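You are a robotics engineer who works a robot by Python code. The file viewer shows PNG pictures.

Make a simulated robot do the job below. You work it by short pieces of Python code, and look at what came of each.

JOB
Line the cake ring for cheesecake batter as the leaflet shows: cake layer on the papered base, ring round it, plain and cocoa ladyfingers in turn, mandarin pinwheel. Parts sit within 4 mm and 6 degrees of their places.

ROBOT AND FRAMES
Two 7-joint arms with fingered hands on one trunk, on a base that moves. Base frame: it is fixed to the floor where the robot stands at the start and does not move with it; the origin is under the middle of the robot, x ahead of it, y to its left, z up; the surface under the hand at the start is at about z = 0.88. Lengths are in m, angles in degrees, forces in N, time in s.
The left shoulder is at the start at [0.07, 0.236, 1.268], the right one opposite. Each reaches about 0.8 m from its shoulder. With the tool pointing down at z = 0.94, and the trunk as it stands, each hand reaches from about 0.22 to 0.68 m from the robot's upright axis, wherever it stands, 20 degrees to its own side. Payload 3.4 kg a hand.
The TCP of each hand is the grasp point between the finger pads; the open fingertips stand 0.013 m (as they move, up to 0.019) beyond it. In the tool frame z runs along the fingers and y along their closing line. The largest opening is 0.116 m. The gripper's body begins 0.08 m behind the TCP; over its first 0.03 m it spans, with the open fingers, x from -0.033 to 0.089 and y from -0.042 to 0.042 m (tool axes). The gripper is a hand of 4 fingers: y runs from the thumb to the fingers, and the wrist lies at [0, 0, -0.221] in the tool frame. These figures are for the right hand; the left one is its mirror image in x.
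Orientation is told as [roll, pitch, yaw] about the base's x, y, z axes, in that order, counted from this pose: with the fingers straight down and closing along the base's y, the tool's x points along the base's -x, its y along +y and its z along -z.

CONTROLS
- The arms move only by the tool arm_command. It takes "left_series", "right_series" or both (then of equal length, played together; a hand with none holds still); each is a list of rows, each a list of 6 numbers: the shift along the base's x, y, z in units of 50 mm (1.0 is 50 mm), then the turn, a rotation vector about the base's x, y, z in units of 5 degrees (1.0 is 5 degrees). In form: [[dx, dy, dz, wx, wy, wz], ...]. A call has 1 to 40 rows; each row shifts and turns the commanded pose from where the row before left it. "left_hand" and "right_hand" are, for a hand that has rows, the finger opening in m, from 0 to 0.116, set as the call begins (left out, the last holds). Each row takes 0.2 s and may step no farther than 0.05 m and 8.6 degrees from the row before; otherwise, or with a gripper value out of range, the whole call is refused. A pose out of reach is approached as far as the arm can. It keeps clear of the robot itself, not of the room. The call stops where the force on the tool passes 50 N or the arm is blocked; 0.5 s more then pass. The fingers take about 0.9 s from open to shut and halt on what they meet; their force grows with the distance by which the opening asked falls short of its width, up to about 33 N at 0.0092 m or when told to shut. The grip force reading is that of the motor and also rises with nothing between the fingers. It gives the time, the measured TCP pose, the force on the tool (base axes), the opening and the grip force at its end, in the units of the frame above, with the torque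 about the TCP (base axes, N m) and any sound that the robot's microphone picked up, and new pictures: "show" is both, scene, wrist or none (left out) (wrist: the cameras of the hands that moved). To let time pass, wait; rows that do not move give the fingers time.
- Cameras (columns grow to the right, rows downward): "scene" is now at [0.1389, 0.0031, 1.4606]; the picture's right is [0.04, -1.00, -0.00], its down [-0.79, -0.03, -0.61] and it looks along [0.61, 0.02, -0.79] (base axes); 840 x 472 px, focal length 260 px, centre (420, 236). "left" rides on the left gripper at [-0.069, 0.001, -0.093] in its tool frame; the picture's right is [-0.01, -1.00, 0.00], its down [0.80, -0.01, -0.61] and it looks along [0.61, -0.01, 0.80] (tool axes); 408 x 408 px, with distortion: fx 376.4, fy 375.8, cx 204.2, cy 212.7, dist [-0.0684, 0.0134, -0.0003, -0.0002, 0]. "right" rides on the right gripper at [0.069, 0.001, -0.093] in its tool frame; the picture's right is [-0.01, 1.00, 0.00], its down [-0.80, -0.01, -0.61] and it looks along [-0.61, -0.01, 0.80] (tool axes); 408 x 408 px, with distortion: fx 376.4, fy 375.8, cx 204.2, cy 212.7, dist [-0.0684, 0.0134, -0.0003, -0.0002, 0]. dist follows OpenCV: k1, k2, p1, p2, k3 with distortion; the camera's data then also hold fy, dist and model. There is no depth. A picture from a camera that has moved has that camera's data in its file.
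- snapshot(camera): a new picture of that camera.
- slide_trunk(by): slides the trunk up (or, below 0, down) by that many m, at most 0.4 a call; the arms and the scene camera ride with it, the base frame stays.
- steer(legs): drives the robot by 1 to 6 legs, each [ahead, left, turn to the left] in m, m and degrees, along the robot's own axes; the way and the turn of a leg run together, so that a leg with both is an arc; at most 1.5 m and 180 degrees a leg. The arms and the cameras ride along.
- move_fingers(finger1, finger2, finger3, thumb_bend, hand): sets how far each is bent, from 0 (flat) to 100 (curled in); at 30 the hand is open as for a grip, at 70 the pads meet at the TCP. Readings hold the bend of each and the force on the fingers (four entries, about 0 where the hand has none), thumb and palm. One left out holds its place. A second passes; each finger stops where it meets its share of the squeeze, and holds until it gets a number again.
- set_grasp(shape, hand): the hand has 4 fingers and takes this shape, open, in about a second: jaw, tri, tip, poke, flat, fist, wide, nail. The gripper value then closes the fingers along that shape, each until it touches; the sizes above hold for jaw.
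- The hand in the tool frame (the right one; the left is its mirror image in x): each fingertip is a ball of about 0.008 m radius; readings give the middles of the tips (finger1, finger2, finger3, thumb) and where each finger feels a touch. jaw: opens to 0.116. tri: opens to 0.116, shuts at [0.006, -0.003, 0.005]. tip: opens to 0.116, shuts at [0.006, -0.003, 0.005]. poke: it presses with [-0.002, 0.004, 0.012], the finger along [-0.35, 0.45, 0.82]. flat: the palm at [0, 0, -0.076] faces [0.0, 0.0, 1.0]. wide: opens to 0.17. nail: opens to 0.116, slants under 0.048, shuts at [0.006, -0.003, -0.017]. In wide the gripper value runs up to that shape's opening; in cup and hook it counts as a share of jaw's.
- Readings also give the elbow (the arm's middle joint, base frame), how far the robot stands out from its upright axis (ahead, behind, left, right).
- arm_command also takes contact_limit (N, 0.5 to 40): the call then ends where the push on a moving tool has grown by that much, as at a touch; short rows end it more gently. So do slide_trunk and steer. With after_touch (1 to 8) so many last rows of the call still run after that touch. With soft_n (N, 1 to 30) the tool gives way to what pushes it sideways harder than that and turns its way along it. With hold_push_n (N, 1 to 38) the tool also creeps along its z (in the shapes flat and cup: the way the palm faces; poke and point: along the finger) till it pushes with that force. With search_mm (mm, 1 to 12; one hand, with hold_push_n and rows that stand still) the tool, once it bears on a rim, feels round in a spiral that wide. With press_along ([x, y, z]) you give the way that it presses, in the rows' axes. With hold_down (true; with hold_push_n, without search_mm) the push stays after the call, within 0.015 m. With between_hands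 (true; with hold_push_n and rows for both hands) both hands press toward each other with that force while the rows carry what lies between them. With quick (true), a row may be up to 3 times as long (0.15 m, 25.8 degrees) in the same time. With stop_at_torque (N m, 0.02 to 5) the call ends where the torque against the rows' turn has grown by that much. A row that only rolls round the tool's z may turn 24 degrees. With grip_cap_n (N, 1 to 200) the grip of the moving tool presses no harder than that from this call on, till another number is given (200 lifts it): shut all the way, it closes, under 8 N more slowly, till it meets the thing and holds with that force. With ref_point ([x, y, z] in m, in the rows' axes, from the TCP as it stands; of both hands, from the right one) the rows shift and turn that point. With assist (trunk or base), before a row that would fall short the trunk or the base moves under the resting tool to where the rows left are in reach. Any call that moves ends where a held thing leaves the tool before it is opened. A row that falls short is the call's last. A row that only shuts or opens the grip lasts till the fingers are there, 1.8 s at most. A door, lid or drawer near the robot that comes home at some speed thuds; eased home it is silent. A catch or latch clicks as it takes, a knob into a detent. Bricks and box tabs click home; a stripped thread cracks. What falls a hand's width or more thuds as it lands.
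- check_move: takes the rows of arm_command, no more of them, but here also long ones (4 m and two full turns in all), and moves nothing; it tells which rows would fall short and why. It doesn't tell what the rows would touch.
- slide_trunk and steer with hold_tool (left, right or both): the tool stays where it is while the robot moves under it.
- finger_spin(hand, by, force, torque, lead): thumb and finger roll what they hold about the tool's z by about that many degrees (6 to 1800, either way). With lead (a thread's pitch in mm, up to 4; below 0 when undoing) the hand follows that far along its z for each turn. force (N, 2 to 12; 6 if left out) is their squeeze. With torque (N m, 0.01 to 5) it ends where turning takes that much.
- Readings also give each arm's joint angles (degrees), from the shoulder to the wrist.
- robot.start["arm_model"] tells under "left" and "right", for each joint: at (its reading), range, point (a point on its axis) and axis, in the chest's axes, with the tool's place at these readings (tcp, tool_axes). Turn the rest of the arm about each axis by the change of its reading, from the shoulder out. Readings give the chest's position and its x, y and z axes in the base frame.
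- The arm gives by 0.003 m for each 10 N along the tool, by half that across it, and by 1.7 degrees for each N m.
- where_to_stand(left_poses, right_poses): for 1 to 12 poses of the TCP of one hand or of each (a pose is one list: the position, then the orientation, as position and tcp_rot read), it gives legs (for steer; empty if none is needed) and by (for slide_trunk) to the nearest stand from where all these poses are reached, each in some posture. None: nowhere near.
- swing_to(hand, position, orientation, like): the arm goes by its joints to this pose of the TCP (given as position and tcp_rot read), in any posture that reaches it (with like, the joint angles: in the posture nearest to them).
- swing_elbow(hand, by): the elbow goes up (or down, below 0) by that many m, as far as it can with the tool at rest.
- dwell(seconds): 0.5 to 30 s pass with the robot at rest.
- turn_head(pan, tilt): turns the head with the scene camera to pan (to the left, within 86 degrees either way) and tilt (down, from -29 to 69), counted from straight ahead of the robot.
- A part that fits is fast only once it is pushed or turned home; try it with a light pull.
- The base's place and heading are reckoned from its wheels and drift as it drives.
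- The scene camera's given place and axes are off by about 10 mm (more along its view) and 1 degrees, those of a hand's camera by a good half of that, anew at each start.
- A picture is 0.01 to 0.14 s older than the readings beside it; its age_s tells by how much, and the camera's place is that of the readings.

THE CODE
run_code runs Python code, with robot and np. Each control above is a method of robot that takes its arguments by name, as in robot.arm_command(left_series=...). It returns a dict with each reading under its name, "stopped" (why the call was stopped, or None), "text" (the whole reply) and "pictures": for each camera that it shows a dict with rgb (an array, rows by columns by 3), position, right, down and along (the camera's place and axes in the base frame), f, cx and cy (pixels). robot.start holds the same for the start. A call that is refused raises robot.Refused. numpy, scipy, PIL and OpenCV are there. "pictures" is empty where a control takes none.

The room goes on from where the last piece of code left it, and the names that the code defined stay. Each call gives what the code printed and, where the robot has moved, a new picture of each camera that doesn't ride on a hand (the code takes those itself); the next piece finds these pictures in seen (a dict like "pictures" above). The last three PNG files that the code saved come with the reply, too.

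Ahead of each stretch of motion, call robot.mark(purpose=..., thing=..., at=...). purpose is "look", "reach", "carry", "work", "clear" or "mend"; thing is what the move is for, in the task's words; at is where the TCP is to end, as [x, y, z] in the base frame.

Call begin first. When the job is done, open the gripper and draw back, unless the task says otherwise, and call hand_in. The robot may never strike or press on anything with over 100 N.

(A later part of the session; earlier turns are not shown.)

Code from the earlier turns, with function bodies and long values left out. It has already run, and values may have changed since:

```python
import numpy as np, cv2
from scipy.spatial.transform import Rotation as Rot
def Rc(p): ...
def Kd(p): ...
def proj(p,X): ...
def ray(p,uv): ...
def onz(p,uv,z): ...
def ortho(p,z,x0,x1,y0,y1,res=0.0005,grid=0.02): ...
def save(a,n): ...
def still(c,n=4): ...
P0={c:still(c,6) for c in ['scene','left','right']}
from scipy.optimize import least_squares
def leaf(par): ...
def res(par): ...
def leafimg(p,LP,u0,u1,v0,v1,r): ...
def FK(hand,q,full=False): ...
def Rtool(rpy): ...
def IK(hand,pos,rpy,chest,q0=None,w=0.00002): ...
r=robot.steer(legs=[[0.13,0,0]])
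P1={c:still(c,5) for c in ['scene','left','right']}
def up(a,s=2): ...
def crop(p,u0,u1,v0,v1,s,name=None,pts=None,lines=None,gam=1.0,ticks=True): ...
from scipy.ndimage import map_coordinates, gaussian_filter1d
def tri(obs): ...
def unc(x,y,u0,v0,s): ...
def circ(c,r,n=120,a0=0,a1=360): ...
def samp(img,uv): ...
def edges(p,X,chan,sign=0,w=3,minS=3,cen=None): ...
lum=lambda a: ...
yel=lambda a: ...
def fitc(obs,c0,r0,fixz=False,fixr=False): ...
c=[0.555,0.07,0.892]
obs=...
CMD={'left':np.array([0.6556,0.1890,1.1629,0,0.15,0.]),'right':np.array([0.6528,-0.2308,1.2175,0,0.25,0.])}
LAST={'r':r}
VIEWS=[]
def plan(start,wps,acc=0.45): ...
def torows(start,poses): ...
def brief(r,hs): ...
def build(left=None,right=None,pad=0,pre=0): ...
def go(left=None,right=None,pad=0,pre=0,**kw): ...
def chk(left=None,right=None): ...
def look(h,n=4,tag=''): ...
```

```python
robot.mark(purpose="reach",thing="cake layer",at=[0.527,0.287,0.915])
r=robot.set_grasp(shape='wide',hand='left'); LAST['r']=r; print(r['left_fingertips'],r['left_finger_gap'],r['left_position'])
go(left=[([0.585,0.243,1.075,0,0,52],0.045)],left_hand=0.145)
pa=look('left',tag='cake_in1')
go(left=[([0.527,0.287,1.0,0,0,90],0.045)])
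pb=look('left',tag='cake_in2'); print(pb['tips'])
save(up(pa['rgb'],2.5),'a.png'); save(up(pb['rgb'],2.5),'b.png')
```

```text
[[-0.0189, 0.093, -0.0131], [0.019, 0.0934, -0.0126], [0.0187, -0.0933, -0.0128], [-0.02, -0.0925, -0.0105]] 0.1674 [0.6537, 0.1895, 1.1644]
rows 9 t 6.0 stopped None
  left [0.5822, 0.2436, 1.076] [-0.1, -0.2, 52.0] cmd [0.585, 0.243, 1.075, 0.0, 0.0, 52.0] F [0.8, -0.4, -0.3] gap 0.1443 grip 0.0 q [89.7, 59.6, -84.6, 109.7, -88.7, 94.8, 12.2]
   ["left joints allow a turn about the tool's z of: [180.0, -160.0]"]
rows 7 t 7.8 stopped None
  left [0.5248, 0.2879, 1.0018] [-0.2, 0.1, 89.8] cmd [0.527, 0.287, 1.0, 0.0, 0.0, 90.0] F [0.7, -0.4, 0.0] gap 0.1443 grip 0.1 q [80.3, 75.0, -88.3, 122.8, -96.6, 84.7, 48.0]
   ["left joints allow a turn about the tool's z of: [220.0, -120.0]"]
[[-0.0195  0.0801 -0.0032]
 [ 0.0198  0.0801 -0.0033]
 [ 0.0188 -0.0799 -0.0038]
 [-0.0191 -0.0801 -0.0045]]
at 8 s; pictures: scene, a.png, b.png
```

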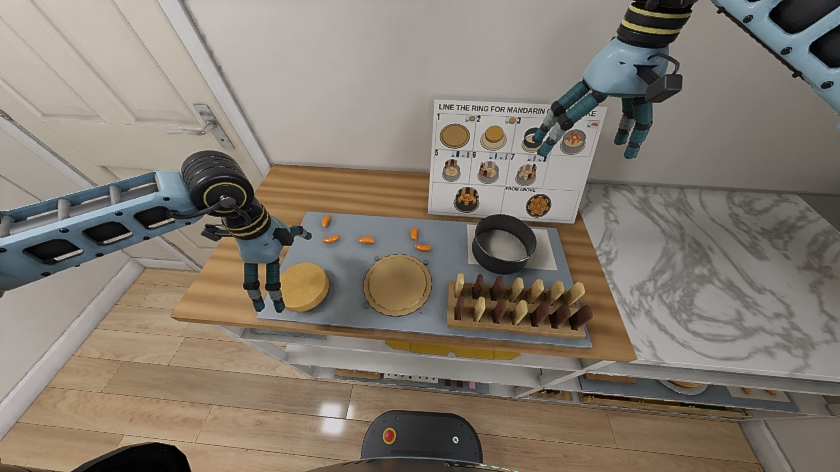

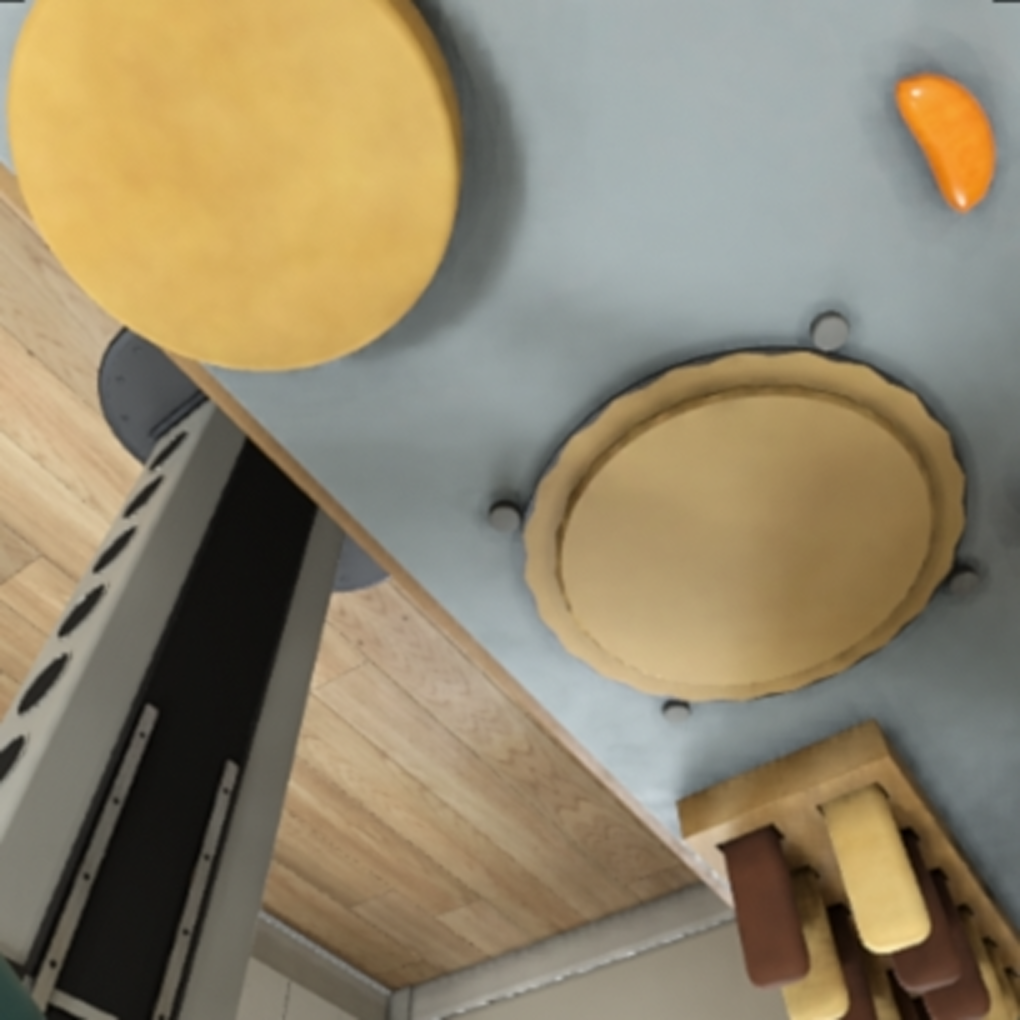

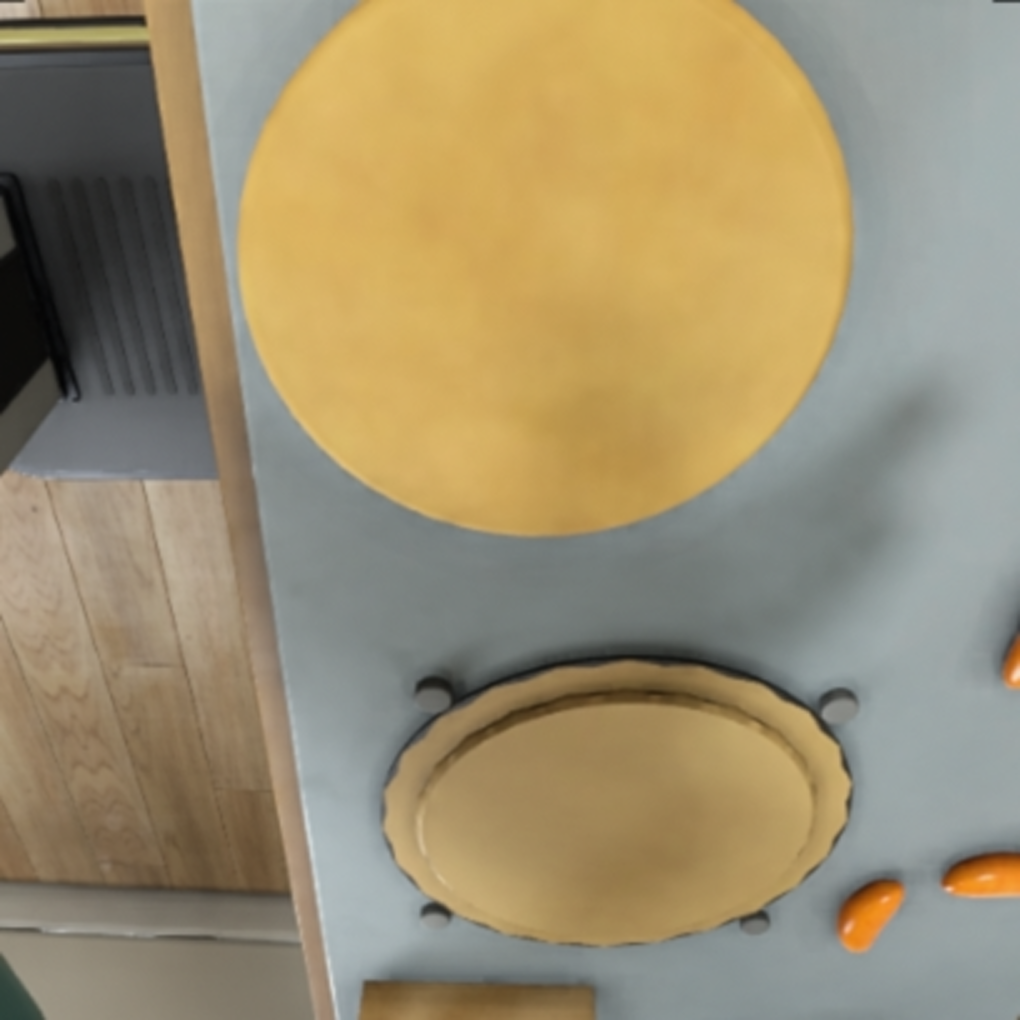

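```python
CMD['left']+=np.array([-0.0022,0.0007,0.0014,-0.1,-0.05,-0.1])
# nominal camera mount in the tool frame, from all views
def mount(h):
    vs=[v for v in VIEWS if v['hand']==h]
    t=np.mean([Rtool(v['rpy']).T@(v['position']-v['tcp']) for v in vs],0)
    R=Rot.from_matrix([Rtool(v['rpy']).T@Rc(v) for v in vs]).mean().as_matrix()
    return t,R
MT={h:mount(h) for h in['left','right']}
print(MT)
def toolpose(v):
    t,R=MT[v['hand']]
    R1=Rtool(v['rpy']); R2=Rc(v)@R.T
    Rm=Rot.from_matrix([R1,R2]).mean().as_matrix()
    return 0.5*(v['tcp']+v['position']-R2@t),Rm
CAL={'left':np.zeros(6),'right':np.zeros(6),'scene':np.zeros(6)}
def cv(v,cal=None,dv=None):
    """calibrated view"""
    h=v['hand']; cal=CAL[h] if cal is None else cal; dv=v.get('dv',np.zeros(6)) if dv is None else dv
    if h=='scene': pos=v['position']+dv[:3]; R=Rot.from_rotvec(dv[3:]).as_matrix()@Rc(v); tp=Rt=None
    else:
        if 'tp' not in v: v['tp']=toolpose(v)
        tp,Rt=v['tp']; tp=tp+dv[:3]; Rt=Rot.from_rotvec(dv[3:]).as_matrix()@Rt
        pos=tp+Rt@MT[h][0]; R=Rt@MT[h][1]
    pos=pos+R@cal[:3]; R=R@Rot.from_rotvec(cal[3:]).as_matrix()
    q=dict(v); q.update(position=pos,right=R[:,0],down=R[:,1],along=R[:,2],T=tp,RT=Rt); return q
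F={}; OBS=[]
def rad(f,x,ang):
    if f['type']=='wavy':
        u=((ang-x[5])*24/(2*np.pi))%1; return x[3]+x[4]*(np.abs(u-0.5)*4-1)
    return x[3]
def curve(name,n=240,a0=0,a1=360):
    f=F[name]; x=f['x']; a=np.radians(np.linspace(a0,a1,n)); r_=rad(f,x,a)
    return np.c_[x[0]+r_*np.cos(a),x[1]+r_*np.sin(a),np.full(n,x[2])]
def fres(q,f,x,uv):
    if f['type']=='pt': return (proj(q,x[:3])-uv).ravel()
    n=len(uv); X=onz(q,np.r_[uv,uv+[0.5,0],uv+[0,0.5]],x[2])[:,:2]-x[:2]
    rho=np.linalg.norm(X,axis=1); g=np.hypot(rho[n:2*n]-rho[:n],rho[2*n:]-rho[:n])*2
    return (rho[:n]-rad(f,x,np.arctan2(X[:n,1],X[:n,0])))/g
def BA(names=None,hands=('left','right','scene'),extra=None,verbose=True,usev=None):
    obs=[o for o in OBS if (names is None or o[1] in names) and (usev is None or o[0] in usev)]
    vi=sorted({o[0] for o in obs}); fn=sorted({o[1] for o in obs}); hs=[h for h in hands if any(VIEWS[i]['hand']==h for i in vi)]
    idx={}; x0=[]
    for k,val in [(('c',h),CAL[h]) for h in hs]+[(('v',i),VIEWS[i].get('dv',np.zeros(6))) for i in vi]+[(('f',n),F[n]['x']) for n in fn]:
        idx[k]=slice(len(x0),len(x0)+len(val)); x0+=list(val)
    def parts(x):
        cal={h:(x[idx['c',h]] if h in hs else CAL[h]) for h in CAL}
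        qs={i:cv(VIEWS[i],cal[VIEWS[i]['hand']],x[idx['v',i]]) for i in vi}
        return cal,qs,[fres(qs[i],F[n],x[idx['f',n]],uv) for i,n,uv,w in obs]
    def fun(x):
        cal,qs,rs=parts(x); out=[]
        for e,(i,n,uv,w) in zip(rs,obs):
            e=np.sign(e)*np.sqrt(2*0.25*(np.sqrt(1+e*e/0.25)-1)); out.append(e*w/0.3*min(1,np.sqrt(12/len(e))))
        for h in hs: out.append(cal[h]/np.r_[[0.004]*3,[0.01]*3]/(2.5 if h=='scene' else 1))
        for i in vi:
            s=np.r_[[0.0003]*3,[0.0009]*3]*(8 if VIEWS[i]['tag']=='start' else 1)*(2 if VIEWS[i]['hand']=='scene' else 1); out.append(x[idx['v',i]]/s)
        if extra: out.append(extra({n:x[idx['f',n]] for n in fn},qs,cal))
        return np.concatenate(out)
    s=least_squares(fun,x0,x_scale=0.001,max_nfev=25); x=s.x
    sd=np.sqrt(np.diag(np.linalg.pinv(s.jac.T@s.jac)))
    for h in hs: CAL[h]=x[idx['c',h]].copy()
    for i in vi: VIEWS[i]['dv']=x[idx['v',i]].copy()
    for n in fn: F[n]['x']=x[idx['f',n]].copy()
    if verbose:
        for h in hs: print('cal',h,np.round(CAL[h][:3]*1000,2),np.round(np.degrees(CAL[h][3:]),2),'sd',np.round(sd[idx['c',h]][:3]*1000,2),np.round(np.degrees(sd[idx['c',h]][3:]),2))
        for n in fn: print(n,np.round(F[n]['x'],4),'sd',np.round(sd[idx['f',n]][:4]*1000,2))
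        for i in vi: print(' v',i,VIEWS[i]['hand'],VIEWS[i]['tag'],np.round(VIEWS[i]['dv'][:3]*1000,2),np.round(np.degrees(VIEWS[i]['dv'][3:]),2),{n:round(float(np.sqrt(np.mean(e**2))),2) for e,(j,n,uv,w) in zip(parts(x)[2],obs) if j==i})
def setobs(i,n,uv,w=1):
    OBS[:]=[o for o in OBS if not(o[0]==i and o[1]==n)]
    if len(uv): OBS.append((i,n,np.asarray(uv,float),w))
iL=[v['i'] for v in VIEWS if v['hand']=='left']; print(iL)
pg={'pNL':{0:unc(161,413,235,0,7),2:unc(136,864,225,35,6),4:unc(504,518,0,0,2.5),5:unc(432,698,0,0,2.5)},
    'pNR':{0:unc(1088,473,235,0,7),2:unc(791,890,225,35,6),4:unc(676,713,0,0,2.5),5:unc(434,918,0,0,2.5)},
    'pFL':{2:unc(226,175,225,35,6),4:unc(829,334,0,0,2.5),5:unc(839,709,0,0,2.5)},
    'pFR':{2:unc(1016,226,225,35,6),4:unc(965,581,0,0,2.5),5:unc(756,926,0,0,2.5)}}
for n,d in pg.items():
    F[n]={'type':'pt','x':tri([(VIEWS[i],uv) for i,uv in d.items()])[0]}
    for i,uv in d.items(): setobs(i,n,uv,0.7)
BA()
F['cake']={'type':'c','x':np.array([0.530,0.287,0.930,0.055])}
F['skirt']={'type':'wavy','x':np.array([0.559,0.074,0.893,0.082,0.0,0.0])}
for i,n in[(2,'a.png'),(4,'b.png'),(5,'c.png')]:
    q=cv(VIEWS[i]); crop(q,0,408,0,408,3,n,lines=[proj(q,curve('cake')),proj(q,curve('skirt'))],pts=[proj(q,F[k]['x']) for k in pg])
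```

```text
{'left': (array([-0.06881168,  0.00031029, -0.09270965]), array([[-8.69519951e-03,  7.95283247e-01,  6.06175677e-01],
       [-9.99962195e-01, -6.94377891e-03, -5.23379586e-03],
       [ 4.67997138e-05, -6.06198269e-01,  7.95313559e-01]])), 'right': (array([ 0.0703439 ,  0.00035781, -0.0926661 ]), array([[-0.00730024, -0.79446495, -0.60726613],
       [ 0.99997258, -0.00655412, -0.00344663],
       [-0.00124187, -0.60727464,  0.79449101]]))}
[0, 2, 4, 5]
cal left [-2.32  1.02  0.79] [-0.02 -0.21  0.17] sd [1.93 2.81 3.37] [0.29 0.34 0.4 ]
pFL [0.6233 0.1384 0.9005] sd [1.2  1.13 4.53]
pFR [0.6186 0.0135 0.901 ] sd [1.61 1.84 4.73]
pNL [0.4987 0.1438 0.9002] sd [0.75 0.97 4.66]
pNR [0.493  0.0186 0.8998] sd [1.43 1.84 4.81]
 v 0 left start [ 0.37  0.61 -0.61] [ 0.1  -0.06 -0.15] {'pNL': 0.05, 'pNR': 0.05}
 v 2 left drive [-0.02  0.04 -0.02] [ 0.01  0.   -0.  ] {'pNL': 0.24, 'pNR': 0.1, 'pFL': 0.25, 'pFR': 0.15}
 v 4 left cake_in1 [ 0.07 -0.06  0.09] [-0.01 -0.    0.  ] {'pNL': 0.2, 'pNR': 0.08, 'pFL': 0.35, 'pFR': 0.32}
 v 5 left cake_in2 [-0.06  0.01 -0.05] [ 0.01  0.   -0.  ] {'pNL': 0.06, 'pNR': 0.04, 'pFL': 0.1, 'pFR': 0.11}
at 8 s; pictures: a.png, b.png, c.png
```

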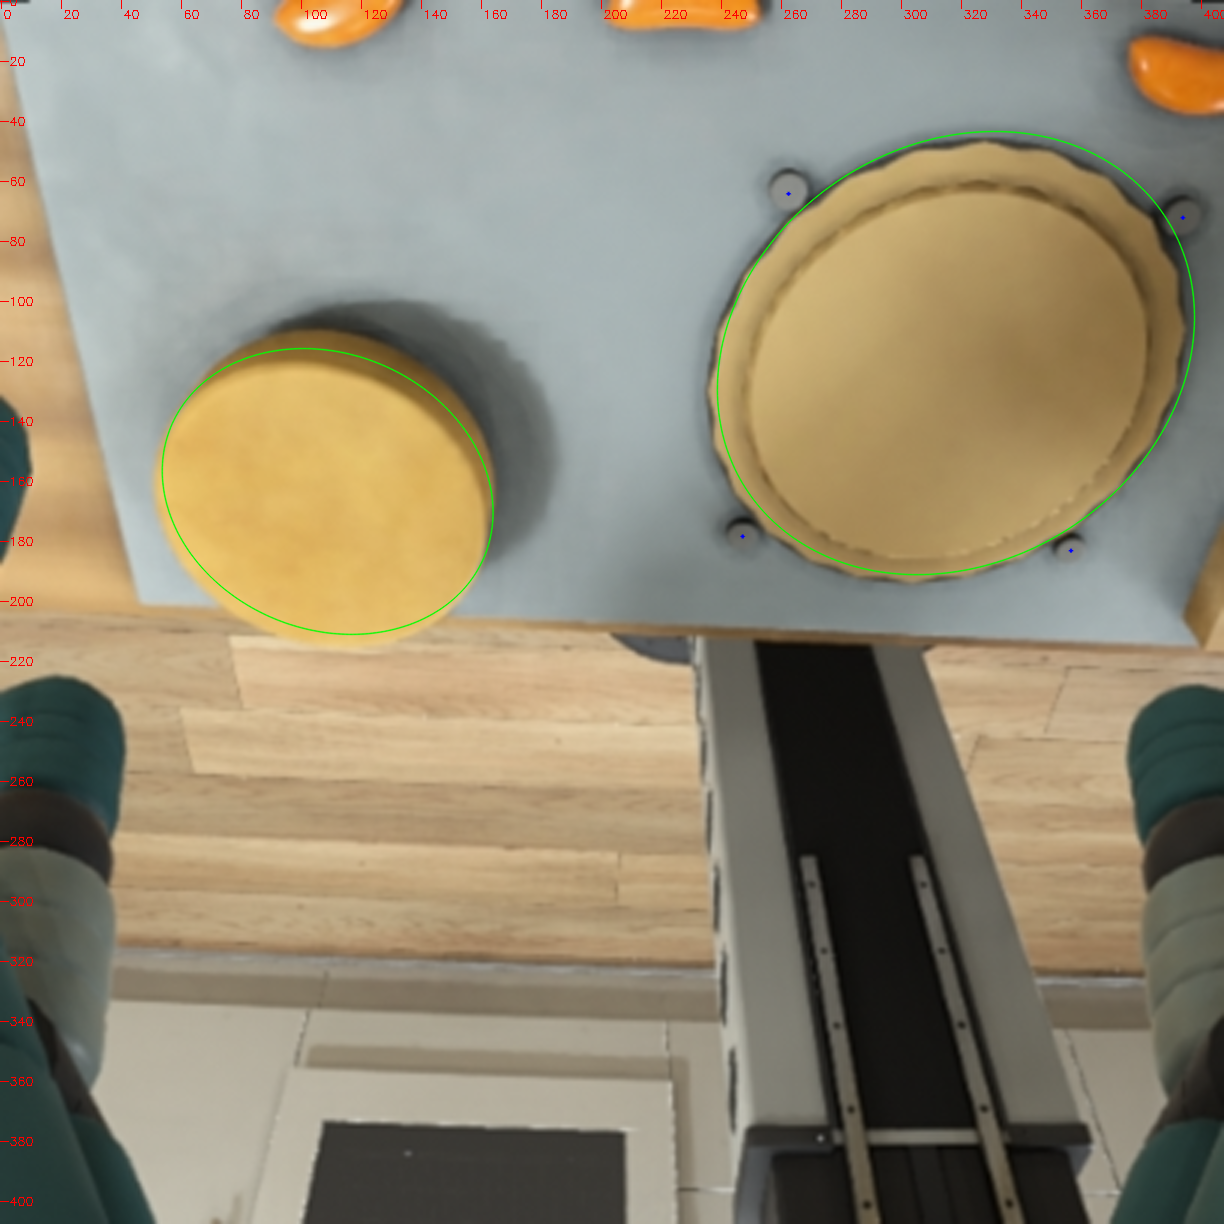

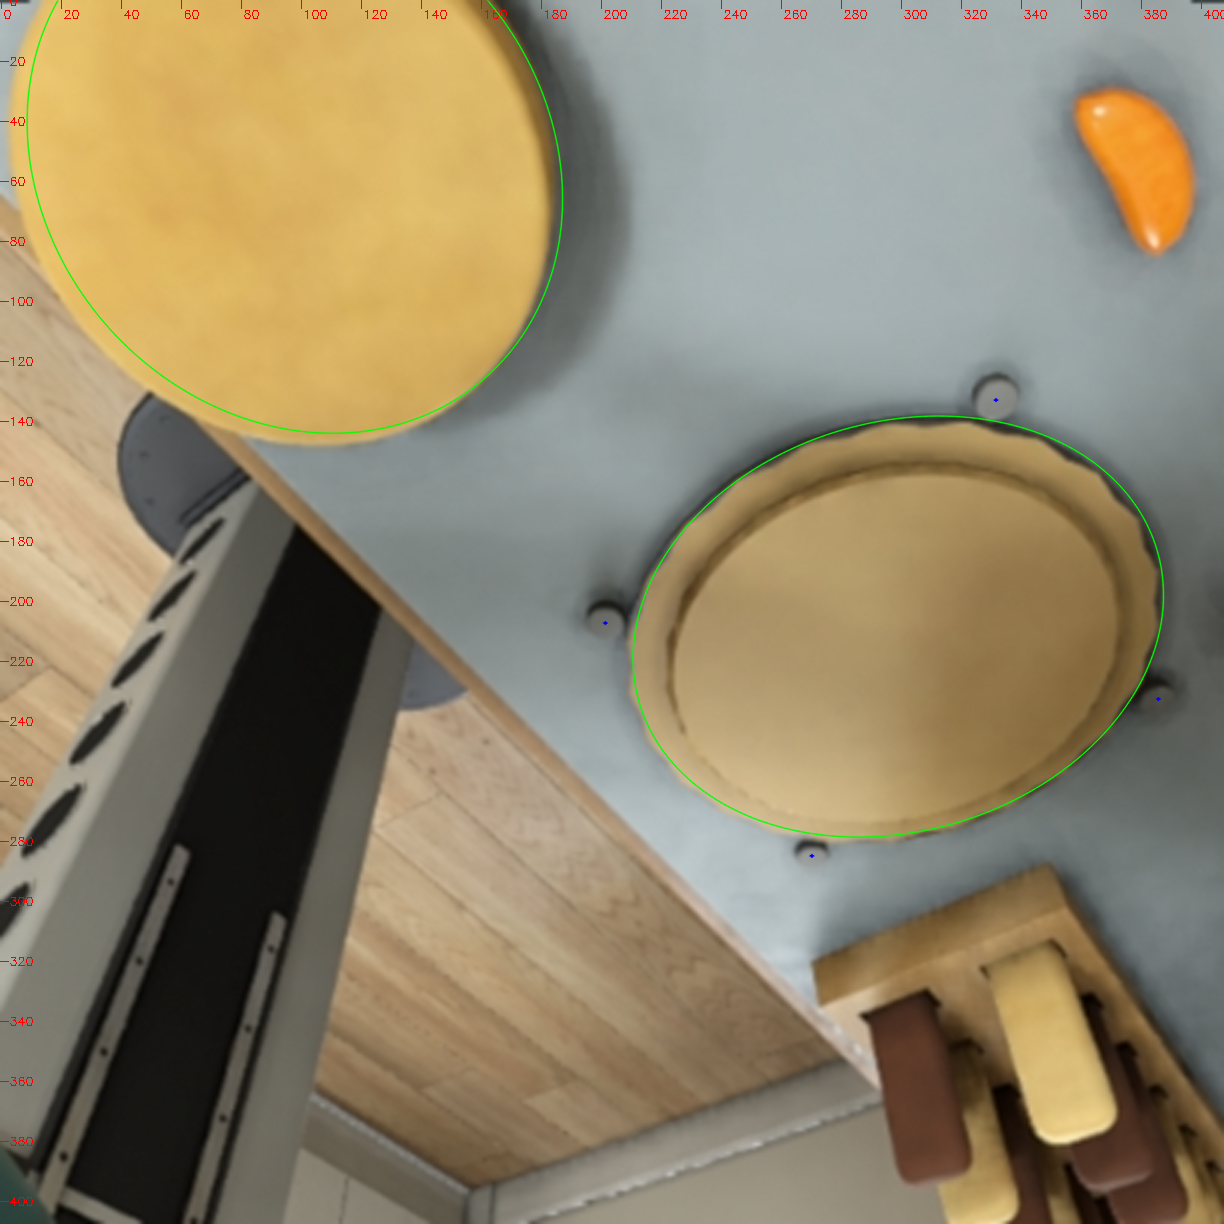

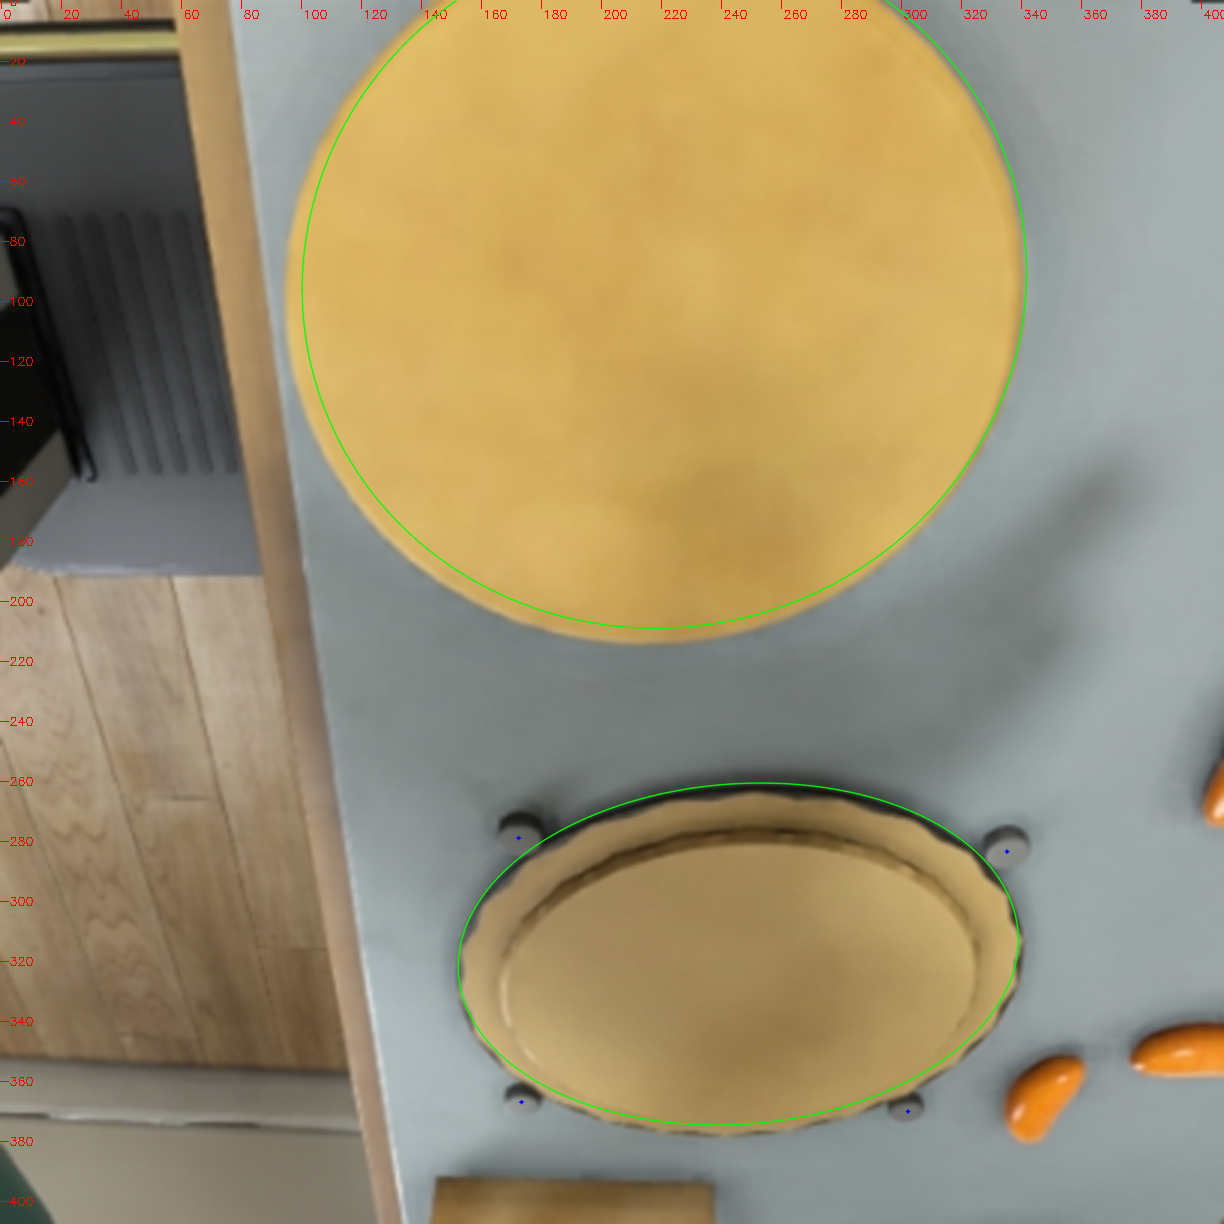

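```python
F['cake']['x']=np.array([0.528,0.287,0.9345,0.055]); F['skirt']['x']=np.array([0.5584,0.0785,0.8995,0.081,0.0,0.0])
F['disc']={'type':'c','x':np.array([0.5584,0.0785,0.9035,0.067])}
def facing(q,X,c):
    """>0 where the side below this rim point faces the camera"""
    n=X[:,:2]-c[:2]; n/=np.linalg.norm(n,axis=1,keepdims=True); d=q['position']-X; d/=np.linalg.norm(d,axis=1,keepdims=True)
    return (n*d[:,:2]).sum(1)
def keep(q,uv,name,cond):
    if not len(uv): return uv
    x=F[name]['x']; X=onz(q,uv,x[2]); return uv[cond(facing(q,X,x))]
for it in range(3):
    w=[5,3,2][it]
    for i in iL:
        q=cv(VIEWS[i])
        e=edges(q,curve('cake'),yel,-1,w,8,F['cake']['x'][:3]); setobs(i,'cake',keep(q,e,'cake',lambda f:f<-0.03))
        e=edges(q,curve('skirt',400),yel,-1,w,6,F['skirt']['x'][:3]); setobs(i,'skirt',e)
    if it==1:
        q=cv(VIEWS[2]); e=[o for o in OBS if o[0]==2 and o[1]=='skirt'][0][2]; x=F['skirt']['x']; X=onz(q,e,x[2])[:,:2]-x[:2]
        an=np.arctan2(X[:,1],X[:,0]); rr=np.linalg.norm(X,axis=1)-x[3]
        print([(k,round(abs(np.mean(rr*np.exp(1j*k*an)))*2000,2)) for k in range(18,30)])
        z=np.mean(rr*np.exp(1j*24*an)); x[4]=abs(z)*2.4; x[5]=np.angle(z)/24
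    BA(verbose=it==2)
for i in [2,4,5]:
    q=cv(VIEWS[i]); e=edges(q,curve('disc'),lum,-1,3,3,F['disc']['x'][:3]); setobs(i,'disc',keep(q,e,'disc',lambda f:f>0.1),0.7)
BA()
for i,n in[(2,'a.png'),(4,'b.png'),(5,'c.png')]:
    q=cv(VIEWS[i]); c=proj(q,F['skirt']['x'][:3]).astype(int); crop(q,c[0]-100,min(408,c[0]+100),c[1]-80,c[1]+80,6,n,lines=[proj(q,curve(k,500)) for k in['cake','skirt','disc']],pts=[proj(q,F[k]['x']) for k in pg])
```

```text
[(18, np.float64(0.01)), (19, np.float64(0.01)), (20, np.float64(0.01)), (21, np.float64(0.0)), (22, np.float64(0.02)), (23, np.float64(0.06)), (24, np.float64(0.63)), (25, np.float64(0.04)), (26, np.float64(0.02)), (27, np.float64(0.01)), (28, np.float64(0.01)), (29, np.float64(0.01))]
cal left [-1.43  0.59  0.55] [ 0.09 -0.27  0.2 ] sd [1.4  2.51 3.21] [0.09 0.26 0.33]
cake [0.529  0.2881 0.9347 0.0548] sd [0.95 0.55 4.08 0.22]
pFL [0.6243 0.1379 0.8989] sd [0.59 0.83 4.13]
pFR [0.6194 0.0124 0.8992] sd [1.26 1.02 4.15]
pNL [0.4991 0.1432 0.8983] sd [0.53 0.57 4.12]
pNR [0.4933 0.0173 0.8977] sd [1.24 0.86 4.15]
skirt [5.593e-01 7.790e-02 8.982e-01 8.030e-02 8.000e-04 2.000e-02] sd [0.79 0.52 4.1  0.24]
 v 0 left start [ 0.31  1.07 -0.07] [ 0.07 -0.06 -0.1 ] {'pNL': 0.04, 'pNR': 0.25, 'cake': 0.17, 'skirt': 0.09}
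 v 2 left drive [-0.06  0.05 -0.03] [0.03 0.01 0.02] {'pNL': 0.35, 'pNR': 0.17, 'pFL': 0.02, 'pFR': 0.34, 'cake': 0.15, 'skirt': 0.11}
 v 4 left cake_in1 [ 0.17 -0.06  0.1 ] [-0.03 -0.01 -0.02] {'pNL': 0.29, 'pNR': 0.09, 'pFL': 0.22, 'pFR': 0.38, 'cake': 0.24, 'skirt': 0.15}
 v 5 left cake_in2 [-0.11 -0.01 -0.07] [ 0.03 -0.   -0.01] {'pNL': 0.04, 'pNR': 0.09, 'pFL': 0.23, 'pFR': 0.03, 'cake': 0.17, 'skirt': 0.12}
cal left [-1.39  0.58  0.56] [ 0.1  -0.27  0.18] sd [1.39 2.51 3.21] [0.09 0.26 0.33]
cake [0.5291 0.2881 0.9347 0.0548] sd [0.95 0.55 4.07 0.21]
disc [0.5591 0.0779 0.9022 0.0672] sd [0.79 0.55 4.1  0.3 ]
pFL [0.6244 0.1379 0.8989] sd [0.58 0.83 4.12]
pFR [0.6195 0.0124 0.8991] sd [1.26 1.01 4.15]
pNL [0.4991 0.1432 0.8983] sd [0.52 0.57 4.12]
pNR [0.4934 0.0173 0.8977] sd [1.23 0.86 4.14]
skirt [5.594e-01 7.800e-02 8.981e-01 8.020e-02 8.000e-04 2.020e-02] sd [0.78 0.51 4.1  0.24]
 v 0 left start [ 0.33  1.09 -0.08] [ 0.07 -0.06 -0.1 ] {'pNL': 0.04, 'pNR': 0.26, 'cake': 0.17, 'skirt': 0.09}
 v 2 left drive [-0.07  0.04 -0.02] [0.03 0.01 0.01] {'pNL': 0.36, 'pNR': 0.17, 'pFL': 0.05, 'pFR': 0.38, 'cake': 0.15, 'skirt': 0.11, 'disc': 0.51}
 v 4 left cake_in1 [ 0.18 -0.03  0.09] [-0.03 -0.01 -0.01] {'pNL': 0.3, 'pNR': 0.1, 'pFL': 0.2, 'pFR': 0.4, 'cake': 0.24, 'skirt': 0.15, 'disc': 0.13}
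 v 5 left cake_in2 [-0.11 -0.02 -0.07] [ 0.03 -0.   -0.  ] {'pNL': 0.04, 'pNR': 0.08, 'pFL': 0.24, 'pFR': 0.01, 'cake': 0.17, 'skirt': 0.12, 'disc': 0.58}
at 8 s; pictures: a.png, b.png, c.png
```

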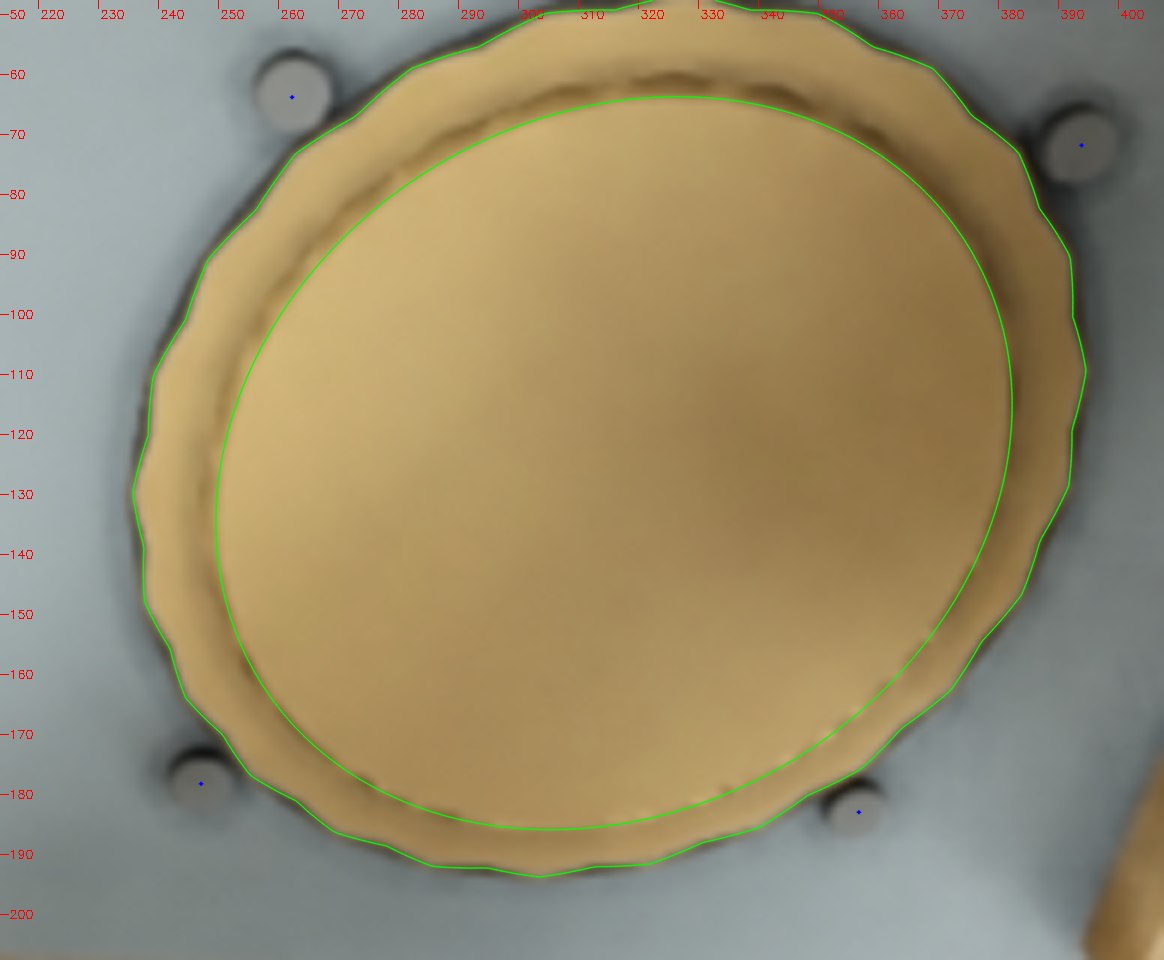

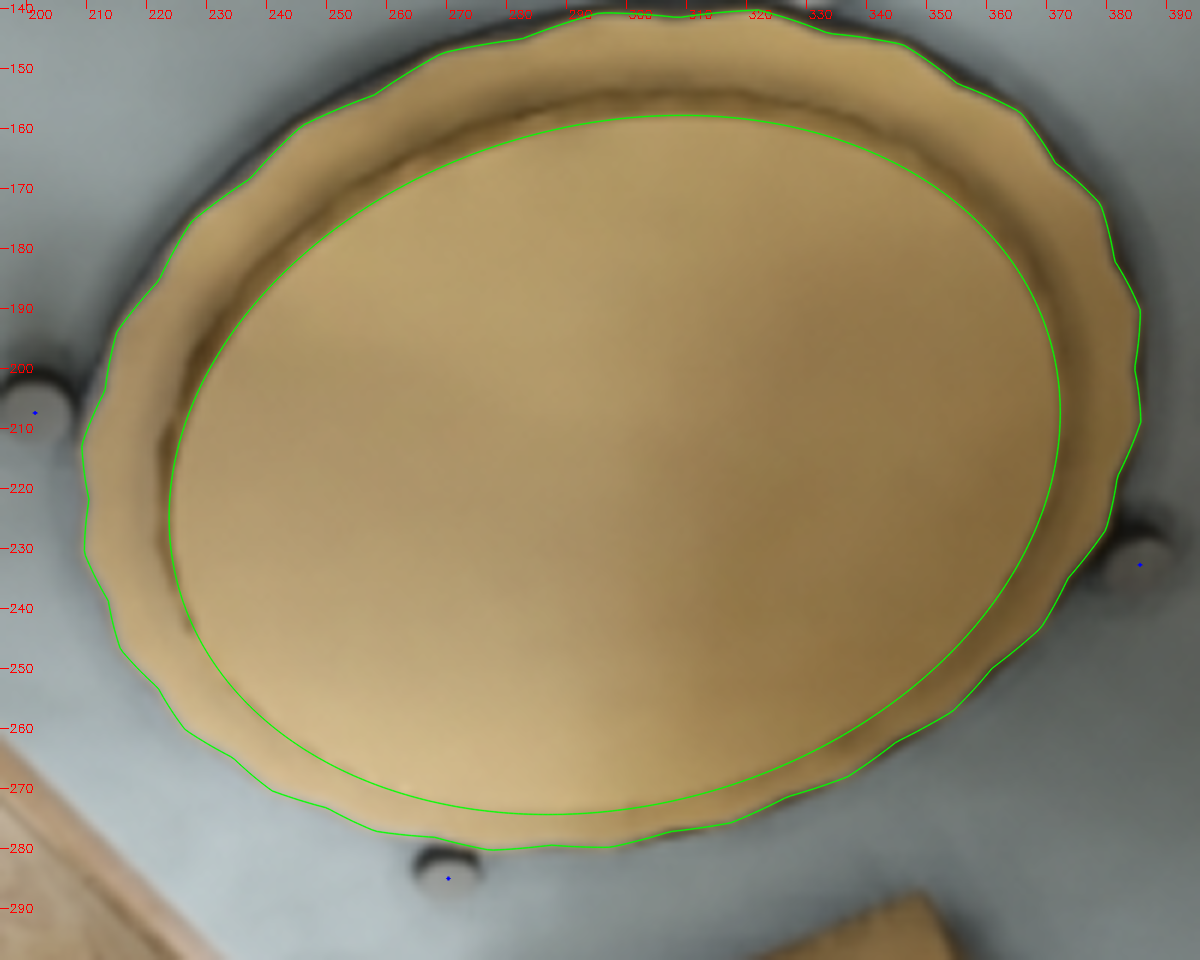

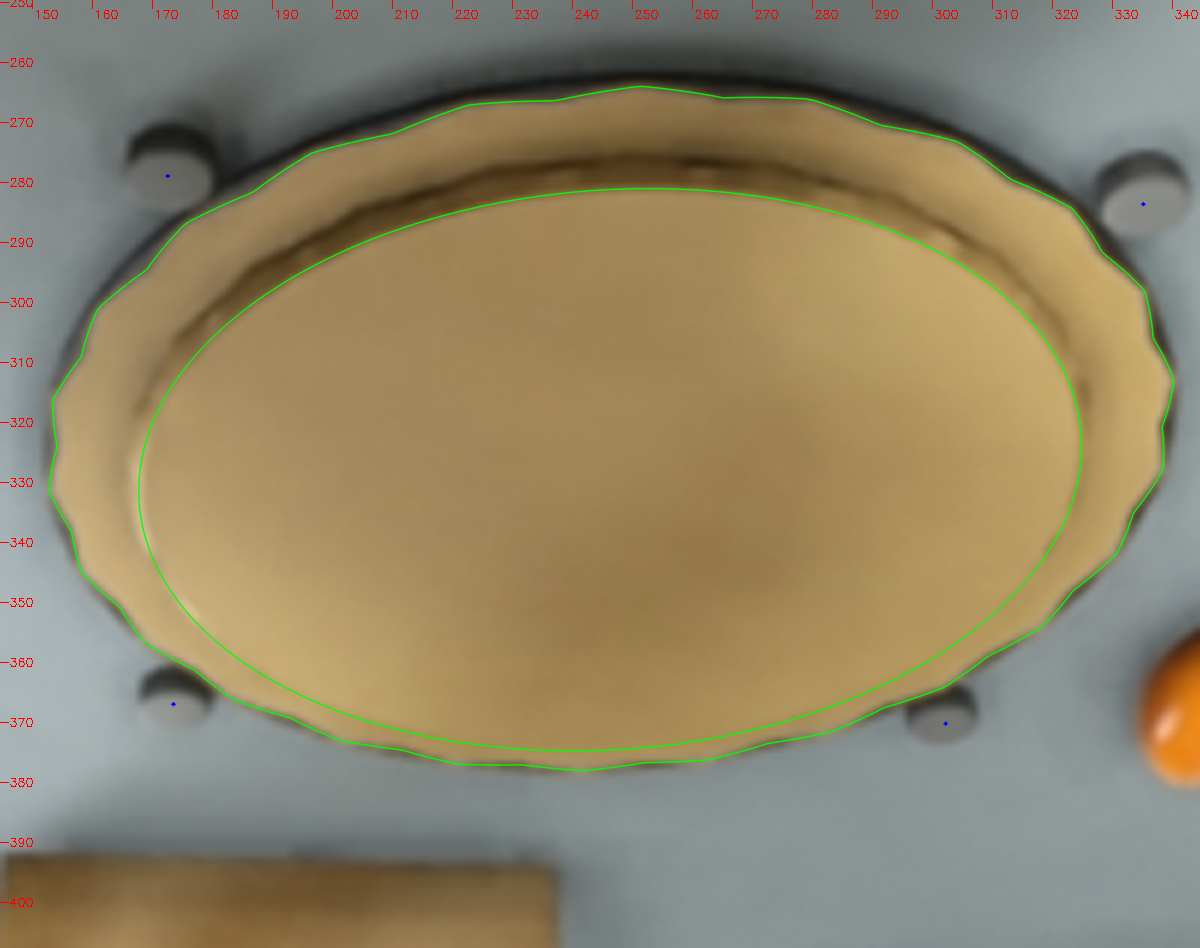

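```python
robot.mark(purpose="reach",thing="cake layer",at=[0.529,0.288,0.926])
go(left=[([0.5291,0.2881,0.965,0,0,90],0.035,0.01),([0.5291,0.2881,0.926,0,0,90],0.02)],left_hand=0.128)
r=go(left=np.array([CMD['left']]),left_hand=0.0,grip_cap_n=8)
print(r['text'])
pc=look('left',tag='cake_grip'); q=cv(pc)
def tipsW(q): return q['T']+q['tips']@q['RT'].T
def ball(q,c,r=0.008):
    d=c-q['position']; d/=np.linalg.norm(d); a=np.cross(d,[0,0,1.]); a/=np.linalg.norm(a); b=np.cross(d,a); t=np.linspace(0,2*np.pi,40)
    return proj(q,c+r*(np.cos(t)[:,None]*a+np.sin(t)[:,None]*b))
crop(q,0,408,0,408,2.5,'a.png',lines=[proj(q,curve('cake'))]+[ball(q,c) for c in tipsW(q)])
```

```text
rows 4 t 9.3 stopped None
  left [0.5276, 0.2878, 0.9258] [0.1, 0.0, 89.8] cmd [0.5291, 0.2881, 0.926, 0.0, 0.0, 90.0] F [0.2, 0.2, -0.6] gap 0.1248 grip 0.1 q [77.5, 71.3, -98.1, 117.6, -103.2, 74.3, 48.3]
   ["left joints allow a turn about the tool's z of: [220.0, -120.0]"]
rows 1 t 10.8 stopped None
  left [0.5275, 0.2878, 0.9259] [0.1, 0.0, 89.8] cmd [0.5291, 0.2881, 0.926, 0.0, 0.0, 90.0] F [-0.2, -0.4, 0.8] gap 0.1015 grip 8.6 q [77.5, 71.4, -98.1, 117.6, -103.2, 74.3, 48.2]
   ["left joints allow a turn about the tool's z of: [220.0, -120.0]"]
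time_s: 10.8
left_position: [0.5275, 0.2878, 0.9259]
left_tcp_rot: [0.1, 0.0, 89.8]
left_force: [-0.2, -0.4, 0.8]
left_mean force: [0.0, 0.02, -0.08]
left_ft_torque: [-0.01, 0.0, 0.01]
left_finger_gap: 0.1015
left_grasp_force: 8.6
left_shape: wide
left_bend: [35.0, 35.0, 36.0, 35.0]
left_finger forces: [7.6, 8.3, 7.2, 0.0, 8.0, 0.1]
left_fingertips: [[-0.0192, 0.059, 0.0052], [0.0184, 0.0591, 0.0048], [0.0186, -0.0582, 0.0048], [-0.0191, -0.0584, 0.0053]]
left_touch: [[-0.0171, 0.0535, -0.0022], [0.0172, 0.0525, -0.0017], [0.0162, -0.0514, -0.0014], [-0.017, -0.0516, -0.0007]]
left_joint angles: [77.5, 71.4, -98.1, 117.6, -103.2, 74.3, 48.2]
left_elbow: [0.3122, 0.4852, 1.2374]
right_position: [0.6511, -0.23, 1.2185]
right_tcp_rot: [-0.1, 0.2, -0.1]
right_force: [-0.8, 0.3, -0.3]
right_mean force: [-0.02, -0.08, -0.07]
right_ft_torque: [-0.03, 0.01, 0.01]
right_finger_gap: 0.116
right_grasp_force: 0.1
right_shape: jaw
right_bend: [30.0, 30.0, 30.0, 30.0]
right_finger forces: [0.0, 0.0, 0.1, 0.0, 0.0, 0.0]
right_fingertips: [[0.0186, 0.0663, 0.0052], [-0.0192, 0.0659, 0.0051], [-0.0191, -0.0658, 0.005], [0.019, -0.0657, 0.005]]
right_joint angles: [104.6, 40.9, -79.8, 79.4, -82.2, 111.3, 131.0]
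right_elbow: [0.4119, -0.3917, 1.3266]
left joints allow a turn about the tool's z of: [220.0, -120.0]
trunk travel left (down, up): [-0.775, 0.165]
robot x, y, heading: [0.1322, 0.0011, 0.0]
stands out: [0.571, 0.263, 0.553, 0.463]
chest position: [0.1329, 0.0005, 1.266]
chest axes: [[1.0, -0.0009, -0.0026], [0.0009, 1.0, -0.0003], [0.0026, 0.0003, 1.0]]
head pan, tilt: [2.2, 52.2]
at 11 s; pictures: scene, a.png
```

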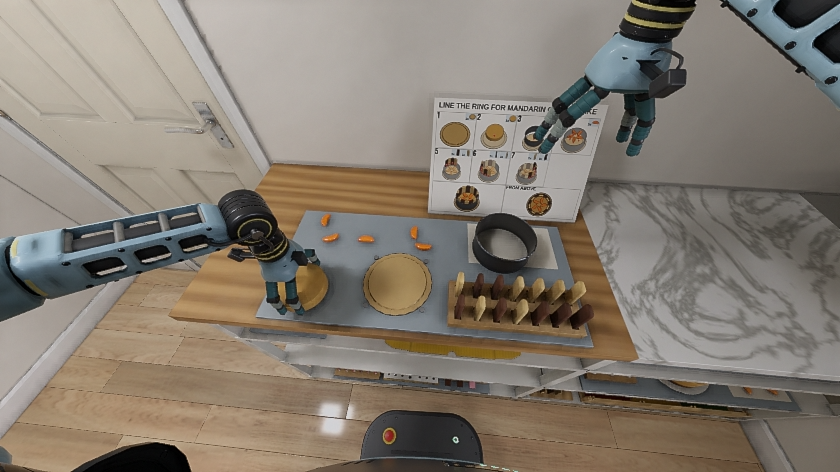

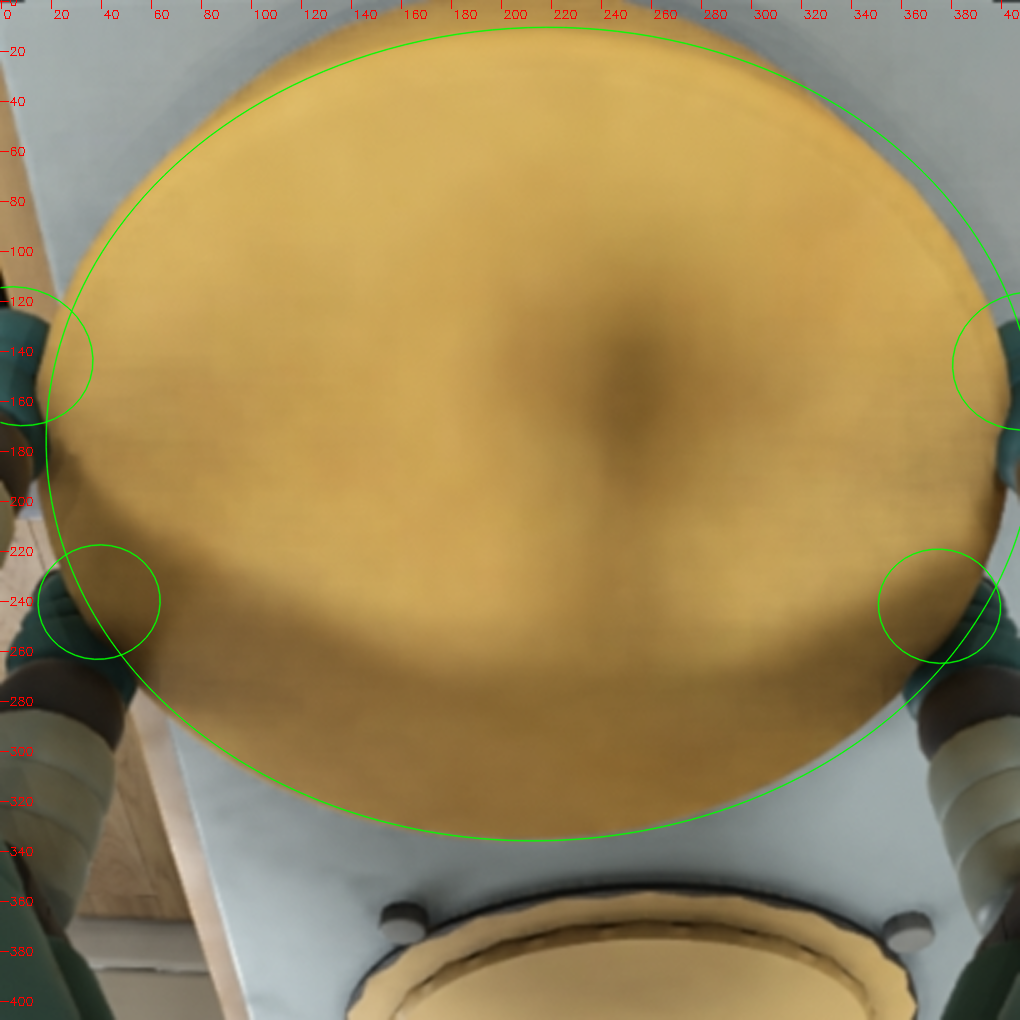

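```python
i=pc['i']
F['cake2']={'type':'c','x':F['cake']['x'].copy()}; F['cake2']['x'][0]-=0.0015
for it in range(2):
    q=cv(pc)
    e=edges(q,curve('cake2'),yel,-1,[6,2][it],8,F['cake2']['x'][:3]); e=keep(q,e,'cake2',lambda f:f<-0.03)
    e=e[~((e[:,1]>118)&(e[:,1]<285))]; setobs(i,'cake2',e)
    e=edges(q,curve('skirt',400),yel,-1,3,6,F['skirt']['x'][:3]); setobs(i,'skirt',e)
    tp=pc['tips']; s=least_squares(lambda x:np.linalg.norm(tp[:,:2]-x[:2],axis=1)-x[2],[0,0,0.06]); ct=s.x
    def extra(f,qs,cal):
        o=[(f['cake2'][2:4]-f['cake'][2:4])/0.0002]
        c=qs[6]['T']+qs[6]['RT']@[ct[0],ct[1],0]; o.append((f['cake2'][:2]-c[:2])/0.0004)
        o.append((f['disc'][:2]-f['skirt'][:2])/0.0001)
        return np.concatenate(o)
    BA(extra=extra,verbose=it==1)
print(ct,s.fun,cv(pc)['T'])
```

```text
cal left [-1.27  0.34  0.41] [ 0.14 -0.28  0.15] sd [0.59 2.45 3.19] [0.07 0.14 0.2 ]
cake [0.5292 0.2884 0.934  0.0549] sd [0.44 0.35 4.03 0.16]
cake2 [0.5272 0.2878 0.934  0.055 ] sd [0.43 0.4  4.03 0.25]
disc [0.5595 0.0778 0.9013 0.0672] sd [0.65 0.4  4.04 0.21]
pFL [0.6247 0.1379 0.898 ] sd [0.51 0.57 4.06]
pFR [0.6199 0.0121 0.8981] sd [0.94 0.78 4.08]
pNL [0.4992 0.1431 0.8974] sd [0.5  0.49 4.06]
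pNR [0.4935 0.017  0.8967] sd [0.94 0.75 4.08]
skirt [5.596e-01 7.780e-02 8.972e-01 8.040e-02 8.000e-04 2.060e-02] sd [0.64 0.4  4.03 0.16]
 v 0 left start [ 0.13  1.   -0.  ] [ 0.09 -0.04 -0.1 ] {'pNL': 0.05, 'pNR': 0.26, 'cake': 0.18, 'skirt': 0.09}
 v 2 left drive [-0.07  0.07  0.07] [0.04 0.02 0.02] {'pNL': 0.34, 'pNR': 0.18, 'pFL': 0.06, 'pFR': 0.41, 'cake': 0.15, 'skirt': 0.11, 'disc': 0.5}
 v 4 left cake_in1 [ 0.2  -0.11  0.02] [-0.03 -0.01 -0.01] {'pNL': 0.31, 'pNR': 0.1, 'pFL': 0.2, 'pFR': 0.39, 'cake': 0.25, 'skirt': 0.14, 'disc': 0.12}
 v 5 left cake_in2 [-0.08 -0.01 -0.22] [ 0.03 -0.   -0.  ] {'pNL': 0.05, 'pNR': 0.1, 'pFL': 0.26, 'pFR': 0.01, 'cake': 0.17, 'skirt': 0.13, 'disc': 0.65}
 v 6 left cake_grip [-0.05  0.04  0.14] [ 0.   -0.01 -0.  ] {'cake2': 0.18, 'skirt': 0.15}
[-0.000403    0.00036683  0.06162104] [-4.85108079e-05  4.85525875e-05 -4.84234623e-05  4.83817055e-05] [0.52751846 0.28743491 0.92613804]
at 11 s; pictures: none, as the robot has not moved
```

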